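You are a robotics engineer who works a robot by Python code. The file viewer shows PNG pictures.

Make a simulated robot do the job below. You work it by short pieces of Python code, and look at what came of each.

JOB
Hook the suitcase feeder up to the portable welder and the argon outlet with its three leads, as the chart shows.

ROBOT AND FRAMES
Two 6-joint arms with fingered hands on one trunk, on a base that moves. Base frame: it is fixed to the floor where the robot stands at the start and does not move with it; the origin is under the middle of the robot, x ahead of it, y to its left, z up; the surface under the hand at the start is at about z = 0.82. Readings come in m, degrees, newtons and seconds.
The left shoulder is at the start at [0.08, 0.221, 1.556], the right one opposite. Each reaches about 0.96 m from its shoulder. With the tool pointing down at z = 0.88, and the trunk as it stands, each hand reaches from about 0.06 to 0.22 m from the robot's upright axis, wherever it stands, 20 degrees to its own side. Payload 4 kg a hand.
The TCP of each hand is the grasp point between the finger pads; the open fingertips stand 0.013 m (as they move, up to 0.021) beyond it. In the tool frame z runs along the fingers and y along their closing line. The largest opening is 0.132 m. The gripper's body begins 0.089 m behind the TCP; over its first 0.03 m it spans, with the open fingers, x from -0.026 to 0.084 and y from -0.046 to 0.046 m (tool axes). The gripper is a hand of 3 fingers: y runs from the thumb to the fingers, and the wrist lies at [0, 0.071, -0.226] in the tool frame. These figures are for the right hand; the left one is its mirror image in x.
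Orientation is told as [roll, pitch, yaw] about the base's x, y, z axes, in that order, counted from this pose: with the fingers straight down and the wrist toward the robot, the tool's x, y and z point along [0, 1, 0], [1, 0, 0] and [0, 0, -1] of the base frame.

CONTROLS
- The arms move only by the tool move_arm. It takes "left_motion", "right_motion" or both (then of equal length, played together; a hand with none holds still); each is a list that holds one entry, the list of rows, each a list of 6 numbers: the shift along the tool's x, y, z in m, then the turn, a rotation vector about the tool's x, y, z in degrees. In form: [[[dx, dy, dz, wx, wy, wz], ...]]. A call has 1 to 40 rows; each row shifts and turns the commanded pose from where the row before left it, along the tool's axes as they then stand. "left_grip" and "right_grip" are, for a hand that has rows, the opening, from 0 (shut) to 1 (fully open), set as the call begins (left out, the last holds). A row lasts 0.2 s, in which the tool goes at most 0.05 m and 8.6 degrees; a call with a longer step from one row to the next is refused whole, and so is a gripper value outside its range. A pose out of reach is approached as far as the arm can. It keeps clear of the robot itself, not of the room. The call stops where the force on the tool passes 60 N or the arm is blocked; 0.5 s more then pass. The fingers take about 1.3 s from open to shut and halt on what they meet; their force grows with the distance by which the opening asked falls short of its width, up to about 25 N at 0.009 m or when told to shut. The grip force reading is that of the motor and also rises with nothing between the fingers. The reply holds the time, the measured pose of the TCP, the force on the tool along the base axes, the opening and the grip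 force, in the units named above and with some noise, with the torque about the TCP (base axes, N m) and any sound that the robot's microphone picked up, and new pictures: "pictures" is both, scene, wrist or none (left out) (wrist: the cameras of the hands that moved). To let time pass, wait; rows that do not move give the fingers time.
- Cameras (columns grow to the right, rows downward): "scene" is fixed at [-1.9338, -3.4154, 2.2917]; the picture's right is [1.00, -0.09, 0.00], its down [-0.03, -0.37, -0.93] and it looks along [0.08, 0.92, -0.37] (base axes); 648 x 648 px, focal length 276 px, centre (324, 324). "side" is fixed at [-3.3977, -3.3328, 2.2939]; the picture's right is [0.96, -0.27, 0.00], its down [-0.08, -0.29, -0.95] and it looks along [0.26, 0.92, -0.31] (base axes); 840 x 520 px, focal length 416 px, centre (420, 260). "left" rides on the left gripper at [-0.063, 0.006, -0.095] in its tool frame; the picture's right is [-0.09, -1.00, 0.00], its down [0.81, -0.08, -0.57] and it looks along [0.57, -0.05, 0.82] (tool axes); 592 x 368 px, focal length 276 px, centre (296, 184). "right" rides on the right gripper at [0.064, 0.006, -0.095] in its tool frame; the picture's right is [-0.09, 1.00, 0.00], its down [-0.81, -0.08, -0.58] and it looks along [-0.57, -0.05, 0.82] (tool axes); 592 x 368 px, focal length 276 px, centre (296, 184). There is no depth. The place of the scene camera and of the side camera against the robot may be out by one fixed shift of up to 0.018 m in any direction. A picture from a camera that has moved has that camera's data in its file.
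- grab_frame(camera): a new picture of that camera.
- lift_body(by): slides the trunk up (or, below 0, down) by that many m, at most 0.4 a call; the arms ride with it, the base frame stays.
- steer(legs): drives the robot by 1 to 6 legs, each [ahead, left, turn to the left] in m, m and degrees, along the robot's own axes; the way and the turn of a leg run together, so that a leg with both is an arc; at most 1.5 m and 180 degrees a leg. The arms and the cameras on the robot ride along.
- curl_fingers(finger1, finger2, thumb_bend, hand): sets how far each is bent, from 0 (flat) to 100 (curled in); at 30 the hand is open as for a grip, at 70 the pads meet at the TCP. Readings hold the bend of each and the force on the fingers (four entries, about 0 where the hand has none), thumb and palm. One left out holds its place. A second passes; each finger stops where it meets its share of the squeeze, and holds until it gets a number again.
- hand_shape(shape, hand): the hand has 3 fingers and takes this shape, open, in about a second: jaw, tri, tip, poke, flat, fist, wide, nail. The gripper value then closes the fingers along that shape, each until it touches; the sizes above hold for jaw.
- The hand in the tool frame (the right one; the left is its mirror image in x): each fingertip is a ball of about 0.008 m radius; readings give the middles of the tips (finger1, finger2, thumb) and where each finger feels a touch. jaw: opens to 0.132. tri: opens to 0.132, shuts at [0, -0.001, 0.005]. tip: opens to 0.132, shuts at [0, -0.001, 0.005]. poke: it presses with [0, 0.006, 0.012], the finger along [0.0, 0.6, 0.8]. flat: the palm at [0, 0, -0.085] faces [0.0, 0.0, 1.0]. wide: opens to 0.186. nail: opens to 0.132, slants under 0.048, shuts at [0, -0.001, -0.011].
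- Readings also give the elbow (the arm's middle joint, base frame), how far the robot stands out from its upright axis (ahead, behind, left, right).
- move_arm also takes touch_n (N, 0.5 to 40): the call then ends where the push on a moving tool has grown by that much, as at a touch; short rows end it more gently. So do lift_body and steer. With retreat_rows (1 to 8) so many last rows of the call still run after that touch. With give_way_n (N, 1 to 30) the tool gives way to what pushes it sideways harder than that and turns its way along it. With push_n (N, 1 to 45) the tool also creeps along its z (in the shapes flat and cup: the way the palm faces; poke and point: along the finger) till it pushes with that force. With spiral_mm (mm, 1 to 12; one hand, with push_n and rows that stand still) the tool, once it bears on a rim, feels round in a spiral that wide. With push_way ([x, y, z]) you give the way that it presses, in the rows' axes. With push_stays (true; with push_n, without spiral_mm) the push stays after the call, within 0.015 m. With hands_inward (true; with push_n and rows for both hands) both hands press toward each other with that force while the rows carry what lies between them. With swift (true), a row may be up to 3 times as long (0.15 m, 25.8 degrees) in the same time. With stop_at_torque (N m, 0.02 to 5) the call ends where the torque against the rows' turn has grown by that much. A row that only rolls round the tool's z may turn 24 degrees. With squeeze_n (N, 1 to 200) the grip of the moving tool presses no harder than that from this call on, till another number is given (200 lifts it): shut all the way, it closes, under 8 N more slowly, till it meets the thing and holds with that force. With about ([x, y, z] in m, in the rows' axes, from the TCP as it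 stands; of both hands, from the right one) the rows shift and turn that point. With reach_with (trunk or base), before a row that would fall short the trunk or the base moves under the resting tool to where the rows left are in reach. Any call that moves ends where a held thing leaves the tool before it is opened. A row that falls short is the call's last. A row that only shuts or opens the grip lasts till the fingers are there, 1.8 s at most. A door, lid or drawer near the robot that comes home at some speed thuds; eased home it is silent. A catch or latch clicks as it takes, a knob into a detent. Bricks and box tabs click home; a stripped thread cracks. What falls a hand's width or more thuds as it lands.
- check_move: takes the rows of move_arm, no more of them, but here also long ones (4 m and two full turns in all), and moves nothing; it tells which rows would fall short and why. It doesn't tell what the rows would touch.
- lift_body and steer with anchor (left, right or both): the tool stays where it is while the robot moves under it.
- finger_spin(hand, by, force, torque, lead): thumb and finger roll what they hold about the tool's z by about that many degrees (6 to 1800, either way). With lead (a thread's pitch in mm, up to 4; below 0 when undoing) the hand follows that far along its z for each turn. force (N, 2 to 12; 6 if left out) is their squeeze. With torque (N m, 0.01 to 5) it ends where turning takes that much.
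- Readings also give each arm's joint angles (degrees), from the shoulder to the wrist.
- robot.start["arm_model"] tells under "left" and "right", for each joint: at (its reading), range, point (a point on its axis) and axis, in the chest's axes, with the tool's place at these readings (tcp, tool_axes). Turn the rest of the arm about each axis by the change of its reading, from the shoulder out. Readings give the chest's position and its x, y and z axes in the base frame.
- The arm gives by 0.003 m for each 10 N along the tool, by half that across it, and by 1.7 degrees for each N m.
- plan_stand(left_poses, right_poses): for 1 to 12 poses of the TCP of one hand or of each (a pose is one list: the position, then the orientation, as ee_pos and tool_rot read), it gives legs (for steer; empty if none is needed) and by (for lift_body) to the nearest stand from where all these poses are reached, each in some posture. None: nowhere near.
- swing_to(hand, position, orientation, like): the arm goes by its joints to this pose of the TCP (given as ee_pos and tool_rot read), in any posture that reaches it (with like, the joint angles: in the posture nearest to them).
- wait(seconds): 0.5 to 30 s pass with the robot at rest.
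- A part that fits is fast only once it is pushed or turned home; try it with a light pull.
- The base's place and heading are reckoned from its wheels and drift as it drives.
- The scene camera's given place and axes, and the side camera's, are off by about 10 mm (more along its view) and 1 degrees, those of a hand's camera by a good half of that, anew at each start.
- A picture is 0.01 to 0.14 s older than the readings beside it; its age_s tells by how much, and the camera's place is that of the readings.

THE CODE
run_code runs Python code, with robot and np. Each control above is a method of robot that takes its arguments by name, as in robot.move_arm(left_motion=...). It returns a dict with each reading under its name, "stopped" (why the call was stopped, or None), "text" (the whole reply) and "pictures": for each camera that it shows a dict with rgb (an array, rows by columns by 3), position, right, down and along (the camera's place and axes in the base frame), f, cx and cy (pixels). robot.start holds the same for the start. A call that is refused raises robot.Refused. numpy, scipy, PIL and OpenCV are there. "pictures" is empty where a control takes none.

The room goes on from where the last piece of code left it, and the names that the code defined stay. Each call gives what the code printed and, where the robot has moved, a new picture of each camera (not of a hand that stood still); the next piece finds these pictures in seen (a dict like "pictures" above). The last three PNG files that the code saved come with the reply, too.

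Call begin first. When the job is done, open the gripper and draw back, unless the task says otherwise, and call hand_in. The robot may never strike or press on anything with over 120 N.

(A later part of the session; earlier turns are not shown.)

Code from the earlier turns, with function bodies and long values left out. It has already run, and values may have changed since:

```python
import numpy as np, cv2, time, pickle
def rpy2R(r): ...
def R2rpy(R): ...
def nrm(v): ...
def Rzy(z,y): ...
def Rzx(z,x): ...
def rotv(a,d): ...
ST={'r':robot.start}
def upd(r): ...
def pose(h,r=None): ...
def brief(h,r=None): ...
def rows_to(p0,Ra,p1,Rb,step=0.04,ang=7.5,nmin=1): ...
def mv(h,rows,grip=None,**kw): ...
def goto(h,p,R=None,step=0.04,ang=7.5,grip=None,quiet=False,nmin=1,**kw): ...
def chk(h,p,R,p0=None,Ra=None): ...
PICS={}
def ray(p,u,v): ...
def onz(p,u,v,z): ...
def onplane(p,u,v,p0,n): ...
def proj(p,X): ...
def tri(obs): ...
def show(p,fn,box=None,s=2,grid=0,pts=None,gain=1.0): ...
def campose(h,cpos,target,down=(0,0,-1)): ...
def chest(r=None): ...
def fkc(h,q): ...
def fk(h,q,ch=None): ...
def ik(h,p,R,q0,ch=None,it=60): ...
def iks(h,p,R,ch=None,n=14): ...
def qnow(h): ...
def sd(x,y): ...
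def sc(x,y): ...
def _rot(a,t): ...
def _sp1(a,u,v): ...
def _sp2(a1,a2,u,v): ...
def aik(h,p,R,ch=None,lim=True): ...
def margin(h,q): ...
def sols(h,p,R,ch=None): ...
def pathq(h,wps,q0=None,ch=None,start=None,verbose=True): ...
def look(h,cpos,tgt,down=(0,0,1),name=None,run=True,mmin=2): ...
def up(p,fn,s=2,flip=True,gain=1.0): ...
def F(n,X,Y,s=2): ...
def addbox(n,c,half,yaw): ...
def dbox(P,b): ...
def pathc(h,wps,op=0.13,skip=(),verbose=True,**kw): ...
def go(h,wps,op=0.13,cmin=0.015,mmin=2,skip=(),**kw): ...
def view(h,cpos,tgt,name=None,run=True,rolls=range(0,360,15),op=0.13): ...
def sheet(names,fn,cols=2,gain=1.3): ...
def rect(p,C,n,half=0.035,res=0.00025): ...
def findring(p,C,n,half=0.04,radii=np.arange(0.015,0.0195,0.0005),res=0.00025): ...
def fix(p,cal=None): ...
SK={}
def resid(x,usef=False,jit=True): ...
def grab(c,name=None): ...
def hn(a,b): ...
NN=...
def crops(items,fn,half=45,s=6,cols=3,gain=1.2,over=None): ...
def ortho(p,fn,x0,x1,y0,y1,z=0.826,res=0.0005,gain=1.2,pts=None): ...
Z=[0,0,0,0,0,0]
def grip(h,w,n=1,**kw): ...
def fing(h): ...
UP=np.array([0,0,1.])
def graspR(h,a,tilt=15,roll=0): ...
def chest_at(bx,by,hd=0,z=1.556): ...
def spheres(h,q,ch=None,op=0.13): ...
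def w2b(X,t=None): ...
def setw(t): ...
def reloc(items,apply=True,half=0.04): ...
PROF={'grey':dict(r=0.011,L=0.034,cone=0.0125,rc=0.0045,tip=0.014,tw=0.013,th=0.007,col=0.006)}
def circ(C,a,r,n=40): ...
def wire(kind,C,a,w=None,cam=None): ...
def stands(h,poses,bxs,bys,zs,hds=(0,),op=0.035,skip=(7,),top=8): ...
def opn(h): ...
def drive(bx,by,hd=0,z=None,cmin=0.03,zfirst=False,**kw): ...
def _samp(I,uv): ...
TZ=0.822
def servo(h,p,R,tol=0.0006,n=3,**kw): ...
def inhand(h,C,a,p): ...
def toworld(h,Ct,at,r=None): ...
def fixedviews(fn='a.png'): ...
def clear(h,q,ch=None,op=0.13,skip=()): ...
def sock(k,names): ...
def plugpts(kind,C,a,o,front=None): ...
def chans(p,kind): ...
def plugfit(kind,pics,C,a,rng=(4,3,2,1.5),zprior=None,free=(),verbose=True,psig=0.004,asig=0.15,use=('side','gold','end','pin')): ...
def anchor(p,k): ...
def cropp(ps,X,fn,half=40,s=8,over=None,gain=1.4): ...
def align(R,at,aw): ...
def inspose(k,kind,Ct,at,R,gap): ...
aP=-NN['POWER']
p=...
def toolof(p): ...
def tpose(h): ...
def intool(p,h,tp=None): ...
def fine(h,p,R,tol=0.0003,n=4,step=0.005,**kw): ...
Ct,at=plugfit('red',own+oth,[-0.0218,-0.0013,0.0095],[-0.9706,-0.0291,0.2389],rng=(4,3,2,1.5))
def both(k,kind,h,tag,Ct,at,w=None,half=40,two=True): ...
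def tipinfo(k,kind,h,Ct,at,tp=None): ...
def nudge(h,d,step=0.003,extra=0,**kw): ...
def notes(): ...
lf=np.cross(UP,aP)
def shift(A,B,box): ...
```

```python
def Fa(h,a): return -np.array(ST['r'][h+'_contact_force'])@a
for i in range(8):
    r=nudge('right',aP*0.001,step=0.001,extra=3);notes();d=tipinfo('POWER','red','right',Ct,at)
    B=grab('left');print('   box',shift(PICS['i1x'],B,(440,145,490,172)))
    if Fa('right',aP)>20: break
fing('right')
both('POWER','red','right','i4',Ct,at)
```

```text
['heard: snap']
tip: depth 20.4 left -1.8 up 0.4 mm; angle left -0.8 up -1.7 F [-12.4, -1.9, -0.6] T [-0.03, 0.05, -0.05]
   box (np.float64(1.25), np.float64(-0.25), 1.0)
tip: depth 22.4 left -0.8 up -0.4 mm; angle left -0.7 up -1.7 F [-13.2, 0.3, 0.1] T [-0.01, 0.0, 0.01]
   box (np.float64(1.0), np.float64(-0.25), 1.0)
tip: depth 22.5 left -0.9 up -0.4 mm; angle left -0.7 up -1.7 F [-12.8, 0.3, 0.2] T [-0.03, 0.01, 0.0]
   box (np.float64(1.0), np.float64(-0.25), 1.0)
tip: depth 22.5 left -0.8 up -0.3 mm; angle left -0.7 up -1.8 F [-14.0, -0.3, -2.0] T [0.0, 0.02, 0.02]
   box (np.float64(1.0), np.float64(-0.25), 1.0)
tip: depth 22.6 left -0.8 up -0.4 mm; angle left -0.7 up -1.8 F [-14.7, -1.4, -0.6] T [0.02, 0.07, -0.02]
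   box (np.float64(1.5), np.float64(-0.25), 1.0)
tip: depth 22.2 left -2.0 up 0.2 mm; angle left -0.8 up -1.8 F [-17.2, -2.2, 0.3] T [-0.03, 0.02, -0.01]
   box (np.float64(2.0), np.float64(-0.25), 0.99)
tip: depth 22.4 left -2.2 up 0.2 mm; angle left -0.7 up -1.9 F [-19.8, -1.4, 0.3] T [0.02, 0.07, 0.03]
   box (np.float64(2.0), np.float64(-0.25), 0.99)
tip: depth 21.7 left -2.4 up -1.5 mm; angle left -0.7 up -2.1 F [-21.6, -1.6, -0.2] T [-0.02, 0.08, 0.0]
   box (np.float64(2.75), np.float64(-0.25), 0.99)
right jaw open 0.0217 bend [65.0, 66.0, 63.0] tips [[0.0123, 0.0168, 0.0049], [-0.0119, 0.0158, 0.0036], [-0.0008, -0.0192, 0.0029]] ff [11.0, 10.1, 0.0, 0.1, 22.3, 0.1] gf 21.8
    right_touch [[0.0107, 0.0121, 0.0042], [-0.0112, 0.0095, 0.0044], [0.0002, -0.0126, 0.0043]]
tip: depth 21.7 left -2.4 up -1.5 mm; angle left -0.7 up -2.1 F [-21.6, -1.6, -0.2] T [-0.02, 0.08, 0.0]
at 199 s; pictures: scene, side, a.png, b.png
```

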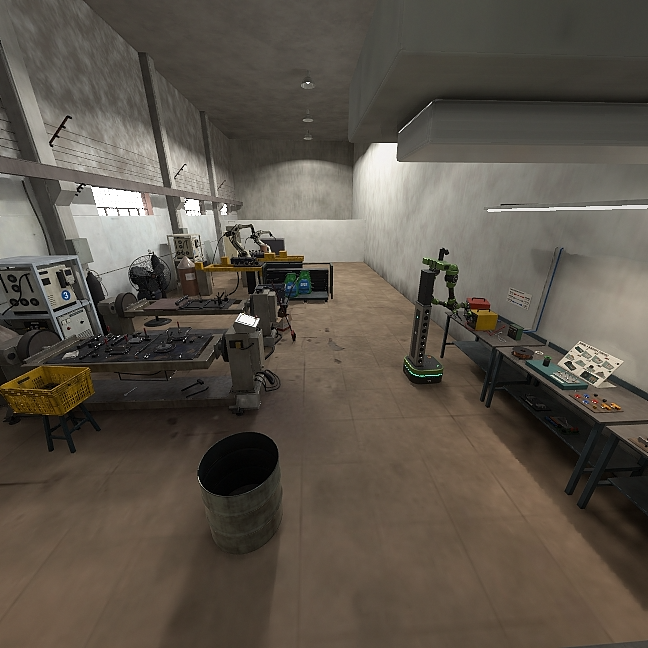

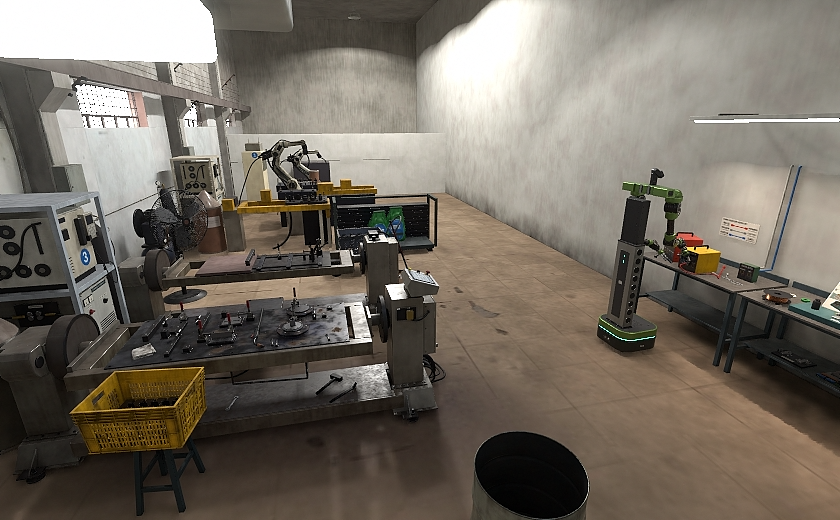

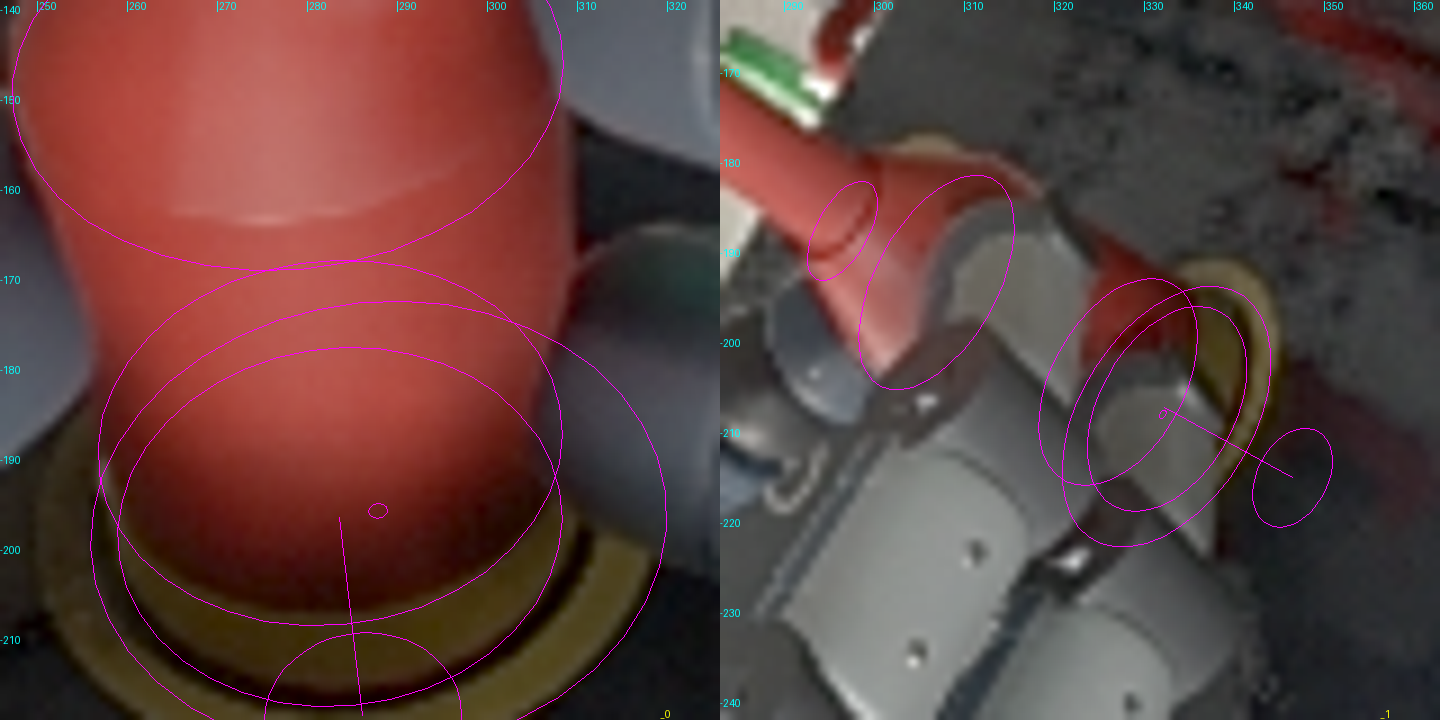

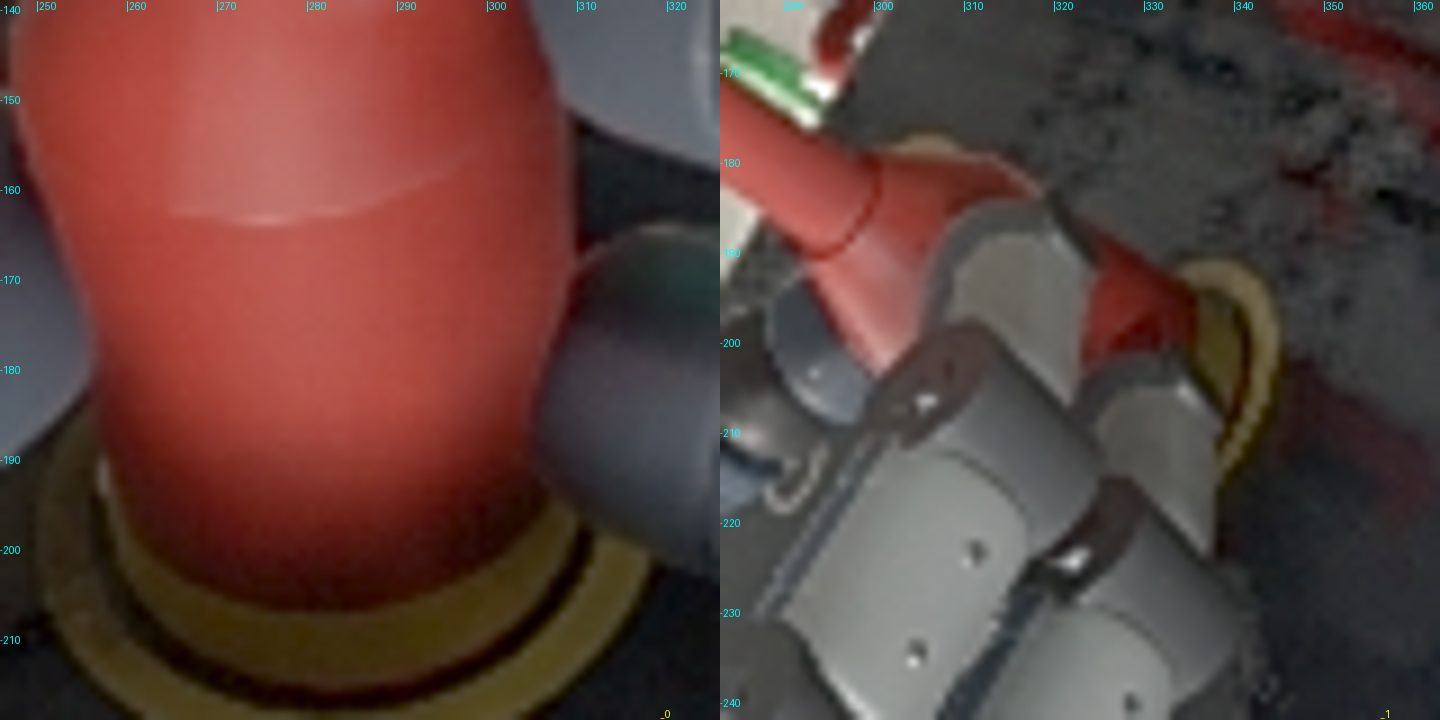

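```python
def toforce(h,a,F,tol=1.2,n=10,gain=0.0003,verbose=True):
    for i in range(n):
        e=F-Fa(h,a)
        if abs(e)<tol: break
        nudge(h,a*float(np.clip(e*gain,-0.003,0.003)),step=0.001,extra=3);notes()
        if verbose: print('  F %.1f'%Fa(h,a),ST['r'][h+'_contact_force'])
toforce('right',aP,0);grab('right','z0');grab('left','z0x')
toforce('right',aP,-5,n=4);grab('right','z1');grab('left','z1x')
cropp([PICS['z0'],PICS['z1'],PICS['z0x'],PICS['z1x']],SK['POWER']+NN['POWER']*0.005,'a.png',half=35,s=7,gain=1.7)
toforce('right',aP,0)
```

```text
F 16.0 [-16.2, -2.6, 2.0]
  F 13.0 [-13.1, -1.3, 1.0]
  F 8.1 [-8.2, -1.9, -1.0]
  F 1.8 [-1.9, -1.5, -1.2]
  F 1.3 [-1.5, -3.2, -0.8]
  F 0.9 [-1.0, -2.6, -1.6]
  F -3.8 [3.6, -3.1, -2.0]
  F -6.9 [6.8, -2.6, -2.7]
  F -4.2 [4.1, -2.6, -2.7]
  F -2.9 [2.8, -2.1, -1.7]
  F -2.3 [2.2, -2.6, 0.4]
  F 1.7 [-1.8, -1.7, -1.2]
  F 1.6 [-1.7, -2.4, -0.2]
  F 0.4 [-0.5, -1.9, -1.3]
at 214 s; pictures: scene, side, a.png
```

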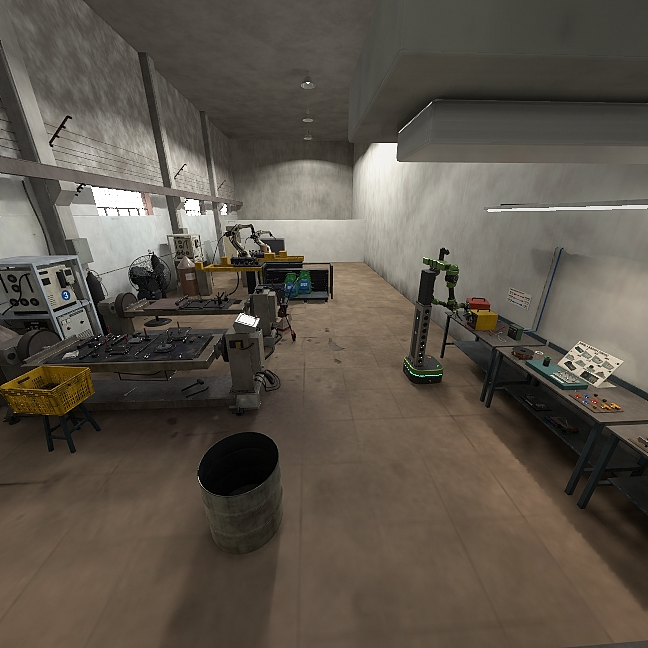

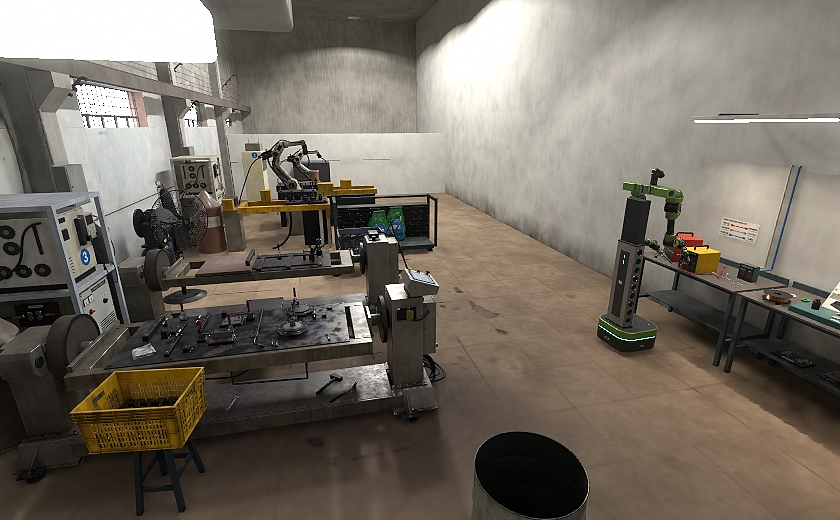

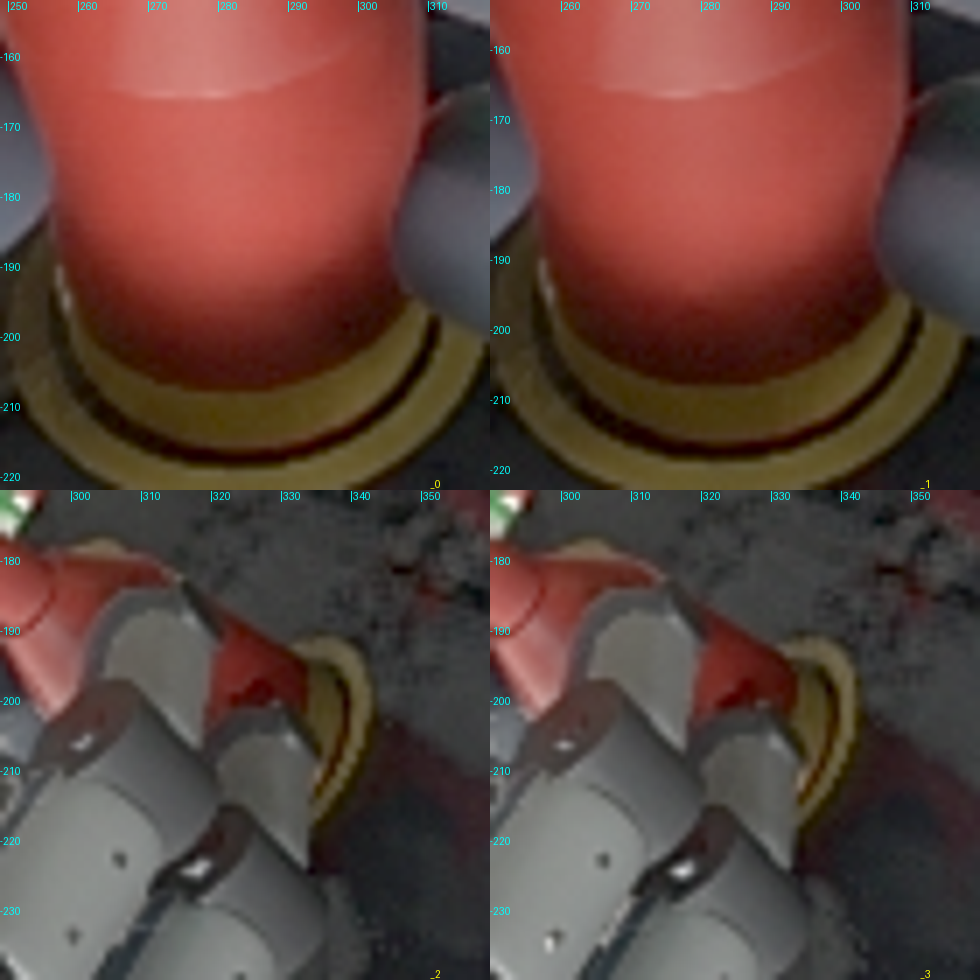

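```python
grip('right',0.042);fing('right')
pp,RR=pose('right');goto('right',pp-RR[:,2]*0.06-aP*0.01,step=0.012);notes()
grab('right','d1');grab('left','d1x')
cropp([PICS['d1'],PICS['d1x']],SK['POWER']+NN['POWER']*0.02,'a.png',half=50,s=6,gain=1.6)
go('left',[([0.24,0.25,1.0],rpy2R([20,0,-125])),([0.05,0.6,1.05],rpy2R([0,0,-50])),([-0.06,0.65,1.05],rpy2R([0,0,-25]))])
go('right',[([0.33,-0.30,1.05],graspR('right',[0.85,0.5,0],10)),([0.46,-0.38,1.12],graspR('right',[0.75,0.65,0],0))],op=0.042)
grip('right',0.132)
p=grab('right','t5');ortho(p,'b.png',0.35,1.0,-0.7,-0.05,res=0.0007)
```

```text
right jaw open 0.0425 bend [58.0, 58.0, 56.0] tips [[0.0123, 0.028, 0.005], [-0.0124, 0.0278, 0.0045], [-0.0003, -0.0302, 0.0045]] ff [0.0, 0.0, 0.0, 0.1, 0.0, 0.0] gf 0.1
right t 216.6 pos [0.3789, -0.0873, 0.9588] rot [-14.3, 0.0, 89.3] F [0.3, -0.1, -0.5] T [-0.02, -0.01, 0.02] open 0.0426 gf 0.0 q [-29.2, 6.6, 0.0, 89.5, -42.1, -104.1, -61.7] stopped None
seg 0 end q [   6.  -29.    0.  127.  -20.  -58. -121.] margin 20 maxjump 7
seg 1 end q [  65.    0.    0.  114.  -35.  -93. -124.] margin 16 maxjump 7
seg 2 end q [  81.    7.    0.  105.  -38.  -97. -117.] margin 18 maxjump 7
margin 16 clear (-0.015, 'column', 'upper')
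Traceback (most recent call last):
  File "code57", line 6, in <module>
    go('left',[([0.24,0.25,1.0],rpy2R([20,0,-125])),([0.05,0.6,1.05],rpy2R([0,0,-50])),([-0.06,0.65,1.05],rpy2R([0,0,-25]))])
    ~~^^^^^^^^^^^^^^^^^^^^^^^^^^^^^^^^^^^^^^^^^^^^^^^^^^^^^^^^^^^^^^^^^^^^^^^^^^^^^^^^^^^^^^^^^^^^^^^^^^^^^^^^^^^^^^^^^^^^^^^
RuntimeError: path refused 16.12343314546729 -0.015
at 217 s; pictures: scene, right, side, a.png
```

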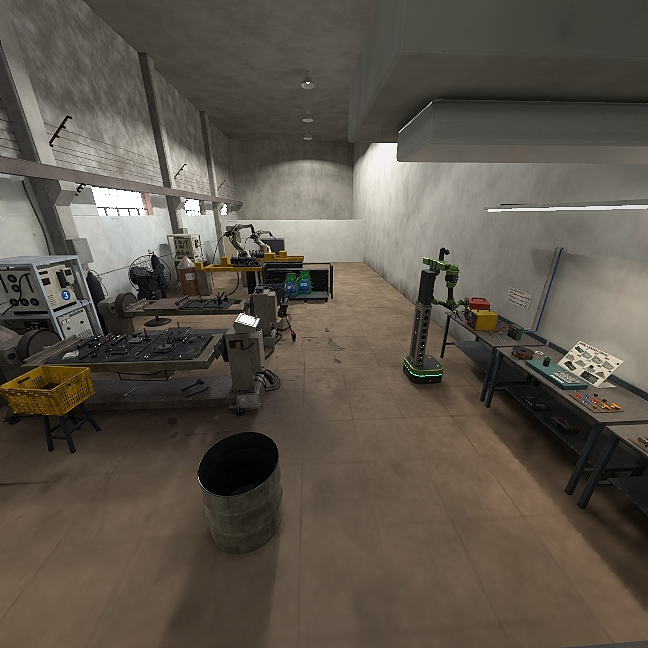

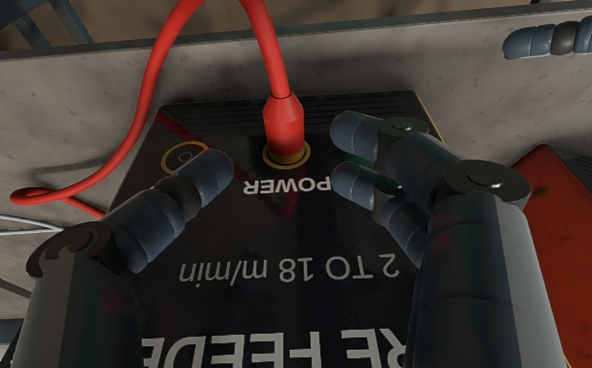

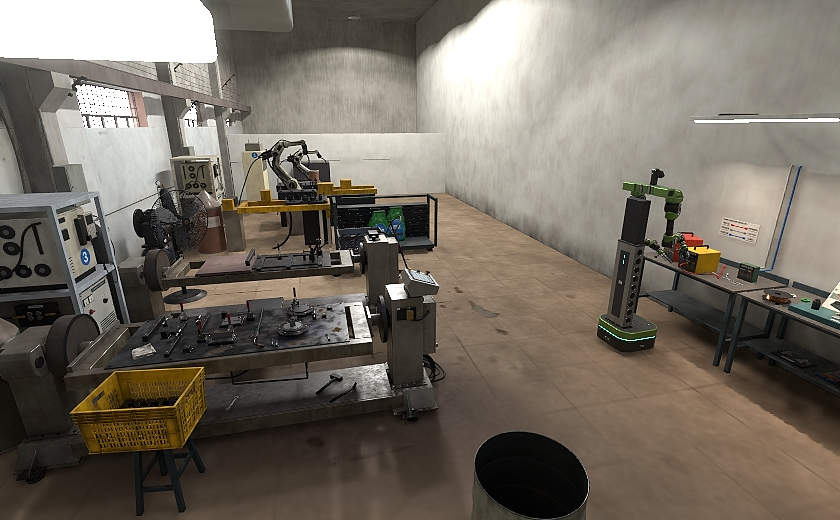

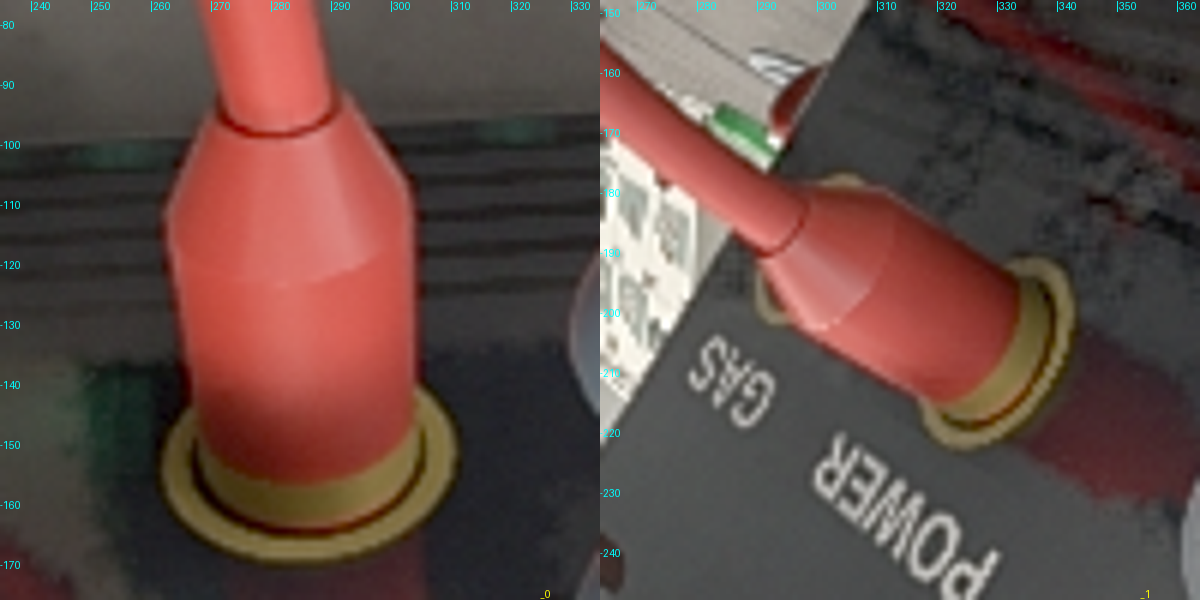

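```python
go('left',[([0.30,0.14,0.95],rpy2R([35,-12,-140])),([0.30,0.33,1.0],rpy2R([15,0,-120])),([0.17,0.58,1.05],rpy2R([0,0,-60])),([-0.05,0.65,1.05],rpy2R([0,0,-25]))])
go('right',[([0.34,-0.30,1.03],graspR('right',[0.85,0.5,0],10)),([0.46,-0.38,1.10],graspR('right',[0.75,0.65,0],0))],op=0.042)
grip('right',0.132)
p=grab('right','t5');ortho(p,'b.png',0.35,1.0,-0.7,-0.05,res=0.0007)
```

```text
seg 0 end q [   1.  -20.    0.  110.    3.  -48. -127.] margin 26 maxjump 8
seg 1 end q [  17.  -15.    0.  118.  -18.  -65. -130.] margin 29 maxjump 8
seg 2 end q [  49.    5.    0.  107.  -37.  -95. -119.] margin 20 maxjump 8
seg 3 end q [  79.    7.    0.  105.  -39.  -98. -116.] margin 17 maxjump 8
margin 17 clear (0.044, 'table', 'tip')
left t 218.0 pos [0.2985, 0.1407, 0.9505] rot [35.4, -11.9, -139.9] F [0.4, 0.5, -0.4] T [-0.02, -0.01, 0.0] open 0.1316 gf 0.0 q [0.9, -21.1, 0.0, 110.7, 3.0, -47.8, -126.6] stopped None
left t 219.7 pos [0.3002, 0.3269, 1.0063] rot [15.0, 0.0, -120.2] F [1.0, 0.0, -0.4] T [-0.01, 0.02, 0.0] open 0.1316 gf 0.1 q [16.3, -15.3, 0.0, 119.4, -18.4, -65.7, -130.3] stopped None
left t 222.2 pos [0.1725, 0.5827, 1.0485] rot [-0.1, 0.0, -59.8] F [0.2, 0.0, 0.0] T [0.01, 0.0, 0.0] open 0.1316 gf 0.1 q [48.9, 5.2, 0.0, 107.3, -37.4, -95.3, -119.1] stopped None
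left t 224.1 pos [-0.0494, 0.6529, 1.048] rot [0.3, 0.1, -25.3] F [-0.1, 2.1, -0.2] T [0.03, 0.0, -0.02] open 0.1316 gf 0.1 q [79.9, 6.7, 0.0, 105.3, -38.4, -96.7, -116.0] stopped None
seg 0 end q [   6.   -8.    0.  118.  -27.  -78. -124.] margin 13 maxjump 7
seg 1 end q [  13.   18.    0.   99.  -23.  -84. -147.] margin 25 maxjump 7
margin 13 clear (0.03, 'yel', 'tip')
right t 225.9 pos [0.3364, -0.3, 1.0297] rot [-10.0, 0.1, 120.5] F [0.6, 0.2, -0.1] T [0.02, -0.01, 0.06] open 0.0426 gf 0.0 q [6.6, -9.2, 0.0, 118.8, -26.8, -78.0, -124.4] stopped None
right t 227.6 pos [0.459, -0.3807, 1.1021] rot [0.0, 0.2, 130.7] F [0.3, 0.2, 0.8] T [0.01, 0.03, -0.04] open 0.0426 gf 0.1 q [13.1, 17.2, 0.0, 100.8, -23.1, -84.4, -147.5] stopped None
at 229 s; pictures: scene, right, left, side, b.png
```

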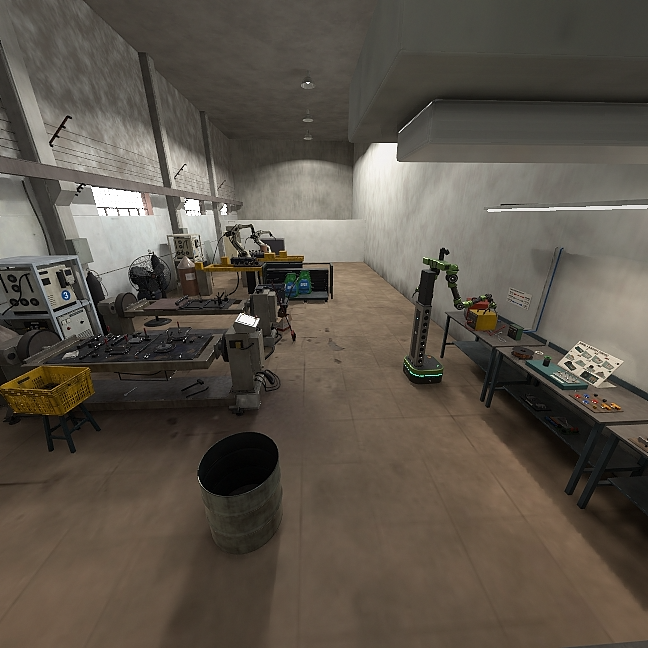

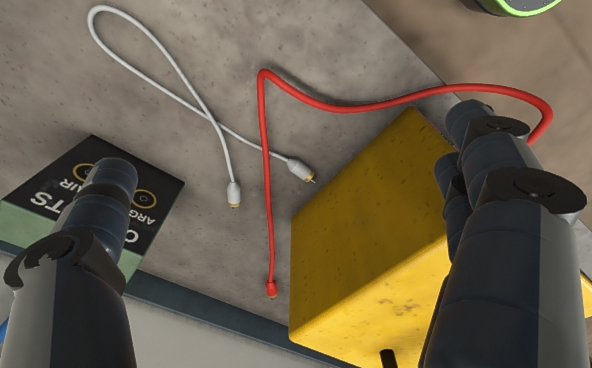

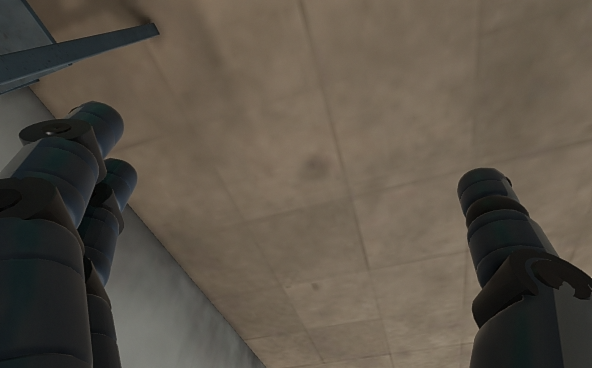

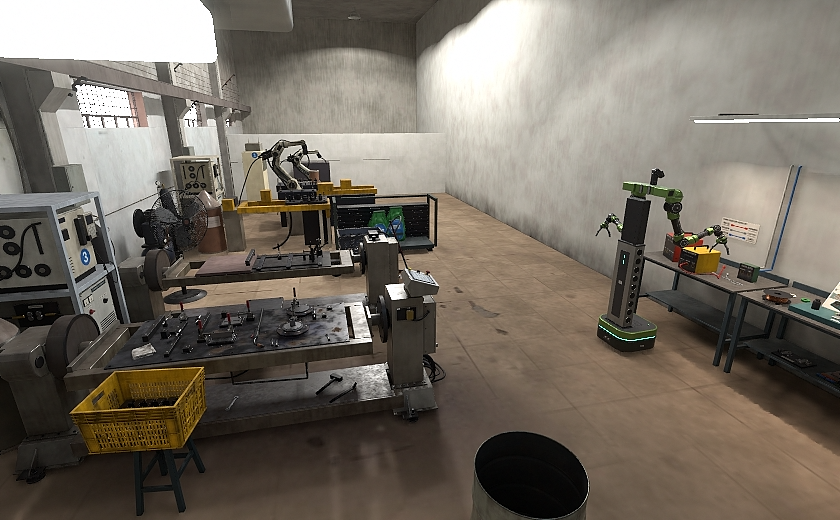

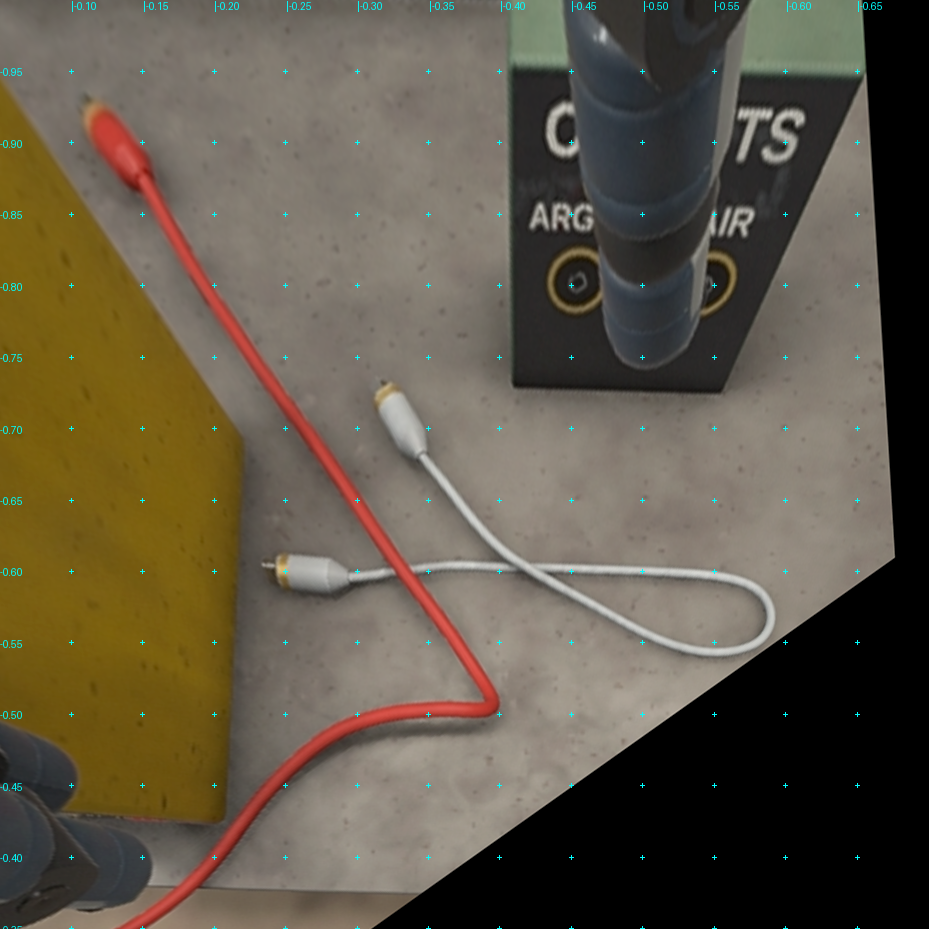

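```python
a1=nrm([0.83,0.55,0]);c1=np.array([0.89,-0.132,0.834])
grip('right',0.05)
go('right',[([0.36,-0.25,1.16],graspR('right',a1,15))],op=0.05)
drive(-0.1,-0.19);drive(0.24,-0.19,0,1.45);brief('right')
go('right',[(c1+[-0.05,-0.04,0.16],graspR('right',a1,5))],op=0.05);grab('right','r8')
go('right',[(c1+[-0.008,-0.012,0.07],graspR('right',a1,0))],op=0.05);grab('right','r9')
ortho(PICS['r8'],'a.png',0.82,0.98,-0.21,-0.05,z=0.834,res=0.00025)
```

```text
seg 0 end q [  -0.    1.    0.  132.  -26.  -97. -129.] margin 15 maxjump 4
margin 15 clear (0.103, 'column', 'upper')
right t 232.7 pos [0.3615, -0.2501, 1.159] rot [-14.8, -0.2, 123.7] F [-0.2, -0.1, -0.1] T [-0.02, 0.02, -0.02] open 0.0493 gf 0.1 q [0.3, 0.4, 0.0, 132.3, -25.6, -97.3, -129.1] stopped None
drive clear (9,)
base [-0.1072, -0.1905, 0.9] None
drive clear (0.077, 'yel', 'upper', 'left')
base [0.2443, -0.1915, 0.3] None
lift None [0.2487, -0.1893, 1.453]
right t 239.4 pos [0.7345, -0.4342, 1.0616] rot [-15.1, 0.0, 123.5] F [-0.8, 0.4, -0.4] T [0.0, 0.01, 0.02] open 0.0493 gf 0.0 q [0.2, -0.3, 0.0, 132.4, -25.6, -96.4, -128.6] stopped None
seg 0 end q [ -31.   27.    0.   83.  -41. -100. -101.] margin 14 maxjump 5
margin 14 clear (0.056, 'yel', 'knuckle')
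right t 241.7 pos [0.8413, -0.1742, 0.9937] rot [-4.9, 0.2, 123.0] F [0.3, 0.9, 0.4] T [0.03, 0.0, 0.0] open 0.0493 gf 0.1 q [-31.5, 26.6, 0.0, 83.9, -40.9, -101.0, -100.8] stopped None
seg 0 end q [-32.  40.   0.  45. -40. -86. -88.] margin 17 maxjump 10
margin 17 clear (0.056, 'yelh', 'fore')
right t 242.9 pos [0.8808, -0.1416, 0.9032] rot [0.0, -0.2, 123.8] F [-0.1, -0.4, 0.1] T [0.02, 0.06, 0.0] open 0.0493 gf 0.1 q [-31.9, 39.0, 0.0, 47.9, -39.8, -86.6, -89.0] stopped None
at 243 s; pictures: scene, right, left, side, a.png
```

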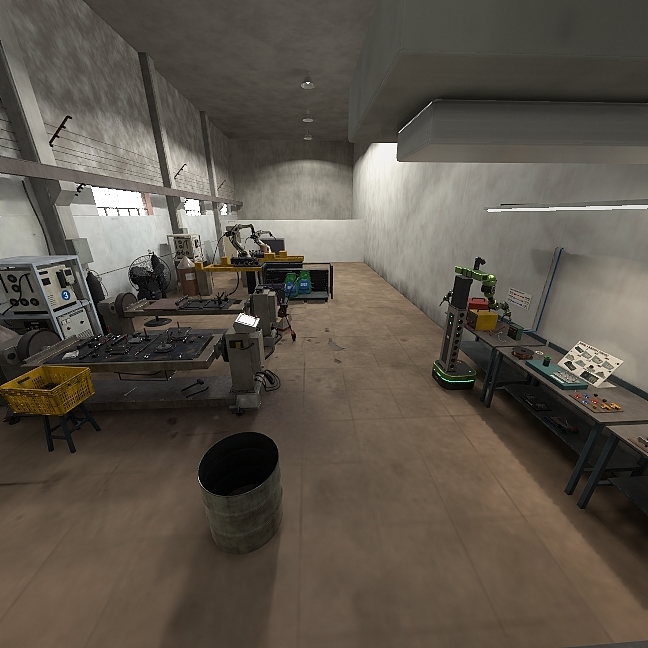

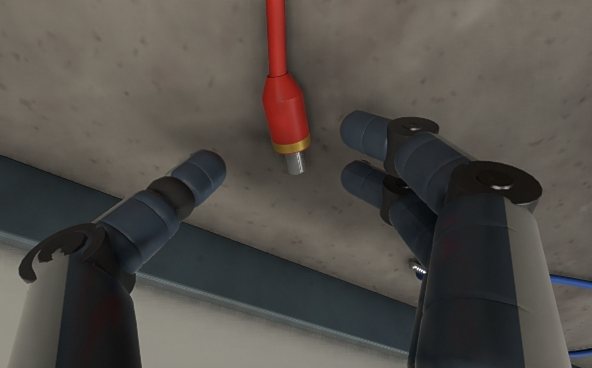

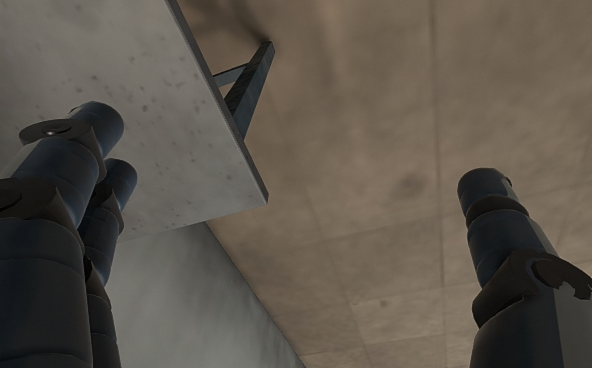

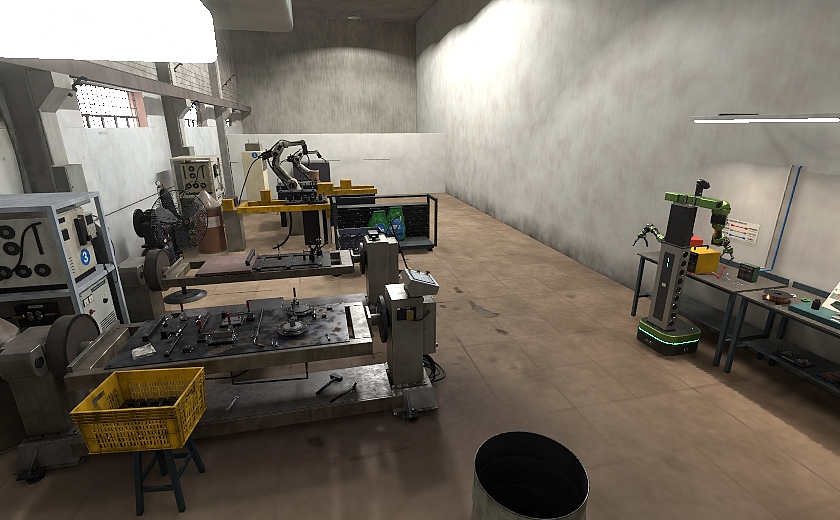

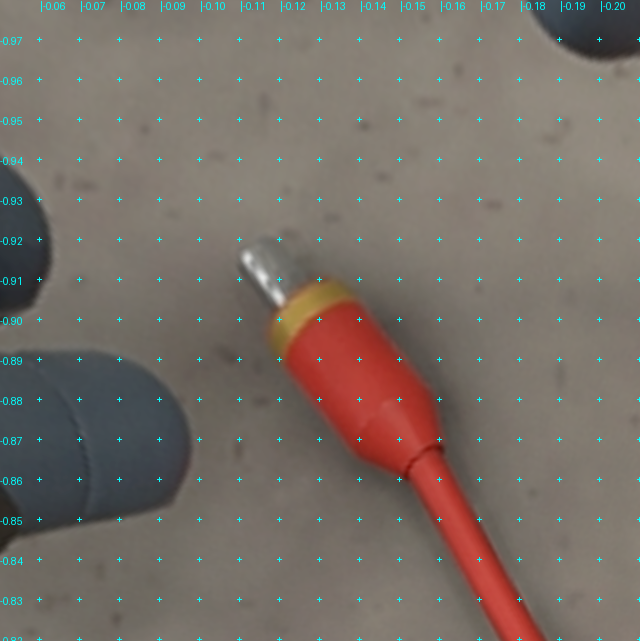

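```python
def pick(h,kind,C,a,tilt=15,roll=0,back=0.024,w=0.04,sq=22,lift=0.05,close=True):
    a=nrm([a[0],a[1],0]);R=graspR(h,a,tilt,roll);c=np.array(C)-a*back;c[2]=TZ+PROF[kind]['r'];tcp=c-R[:,2]*0.005
    m,cl=pathc(h,[(tcp+[0,0,0.03],R),(tcp,R)],w,skip=(7,))
    if m<2 or cl<0.005: raise RuntimeError('pick refused')
    grip(h,w)
    goto(h,tcp+[0,0,0.028],R,step=0.015,quiet=True);goto(h,tcp+[0,0,0.02],R,step=0.01,quiet=True)
    r=goto(h,tcp+[0,0,-0.005],R,step=0.002,touch_n=2.0);fing(h)
    pp,RR=pose(h);print('tip heights',[round((pp+RR@np.array(t))[2],4) for t in r[h+'_fingertips']])
    if close:
        grip(h,0.0,squeeze_n=sq);fing(h)
        pp,RR=pose(h);goto(h,pp+[0,0,lift]-a*0.008,step=0.008);fing(h);notes()
C1,a1=plugfit('red',[PICS['r8'],PICS['r9']],[0.899,-0.128,0.833],[0.80,0.6,0],rng=(5,3,2,1.5))
pick('right','red',C1,a1,tilt=16)
grab('right','r10')
```

```text
red C [ 0.9017 -0.1265  0.831 ] a [ 0.7858  0.6182 -0.0187] n [66, 67] med px 0.16 sd mm [0.3  0.18 0.47] deg [0.3 0.7] {}
seg 0 end q [-31.  27.   0.  61. -40. -72. -83.] margin 32 maxjump 4
seg 1 end q [-31.  28.   0.  54. -42. -68. -79.] margin 47 maxjump 7
margin 32 clear (0.001, 'yel', 'fore')
Traceback (most recent call last):
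  File "code60", line 14, in <module>
    pick('right','red',C1,a1,tilt=16)
    ~~~~^^^^^^^^^^^^^^^^^^^^^^^^^^^^^
  File "code60", line 5, in pick
    if m<2 or cl<0.005: raise RuntimeError('pick refused')
                        ^^^^^^^^^^^^^^^^^^^^^^^^^^^^^^^^^^
RuntimeError: pick refused
at 243 s; pictures: none, as the robot has not moved
```

```python
a1=nrm([a1[0],a1[1],0]);R=graspR('right',a1,16);c=C1-a1*0.024;c[2]=0.838
stands('right',[(c,R),(c+[0,0,0.06],R)],[0.2443],[-0.1915],[1.45,1.48,1.50,1.52,1.54])
```

```text
(19, (0.2443, -0.1915, 1.52, 0), (0.025, 'yel', 'fore'), [[-32, 39, 0, 21, -51, -53, -62], [-32, 29, 0, 50, -42, -66, -78]])
(17, (0.2443, -0.1915, 1.5, 0), (0.017, 'yel', 'fore'), [[-32, 34, 0, 36, -46, -58, -69], [-32, 28, 0, 56, -41, -69, -81]])
(12, (0.2443, -0.1915, 1.48, 0), (0.012, 'yel', 'fore'), [[-32, 31, 0, 44, -44, -62, -74], [-32, 27, 0, 60, -40, -72, -83]])
at 243 s; pictures: none, as the robot has not moved
```

```python
r=upd(robot.lift_body(by=0.057));print(r['chest position'])
pick('right','red',C1,a1,tilt=16)
grab('right','r10')
```

```text
[0.2497, -0.1872, 1.5073]
seg 0 end q [-31.  29.   0.  48. -43. -64. -76.] margin 34 maxjump 6
seg 1 end q [-31.  33.   0.  36. -46. -58. -69.] margin 34 maxjump 12
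margin 34 clear (0.017, 'yel', 'fore')
right t 251.5 pos [0.8832, -0.1413, 0.8387] rot [-15.6, 0.1, 128.4] F [1.0, -0.4, 0.3] T [0.01, 0.05, 0.02] open 0.0403 gf 0.0 q [-31.2, 32.5, 0.0, 37.2, -46.1, -58.7, -69.6] stopped stopped in row 13 (right hand): the force on the tool changed by as much as was asked; the commanded pose now lies on the row's line, as far along as the tool got
right jaw open 0.0403 bend [58.0, 58.0, 57.0] tips [[0.0121, 0.0274, 0.0051], [-0.0118, 0.0278, 0.0046], [0.0001, -0.0298, 0.0035]] ff [0.9, 0.0, 0.1, 0.0, 0.1, 0.1] gf 0.0
    right_touch [[0.0158, 0.0276, 0.0146], None, None]
tip heights [np.float64(0.8305), np.float64(0.8374), np.float64(0.8354)]
right jaw open 0.0225 bend [65.0, 65.0, 63.0] tips [[0.0117, 0.0173, 0.0049], [-0.0116, 0.0178, 0.005], [-0.0001, -0.0192, 0.0033]] ff [10.1, 8.7, 0.0, 0.0, 18.7, 0.0] gf 22.0
    right_touch [[0.0123, 0.0123, 0.0047], [-0.0116, 0.0115, 0.0061], [0.0002, -0.0133, 0.0034]]
right t 254.9 pos [0.8745, -0.1464, 0.8885] rot [-15.8, 0.2, 128.3] F [0.4, -0.7, -0.8] T [0.01, 0.01, -0.02] open 0.0225 gf 22.0 q [-31.4, 25.6, 0.0, 57.5, -41.6, -68.6, -79.8] stopped None
right jaw open 0.0225 bend [65.0, 65.0, 63.0] tips [[0.0117, 0.0173, 0.0049], [-0.0116, 0.0178, 0.005], [-0.0001, -0.0192, 0.0033]] ff [9.9, 8.7, 0.0, 0.0, 18.9, 0.0] gf 22.0
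    right_touch [[0.0107, 0.0117, 0.0038], [-0.0108, 0.0115, 0.0063], [-0.0002, -0.0131, 0.0035]]
at 255 s; pictures: scene, right, left, side
```

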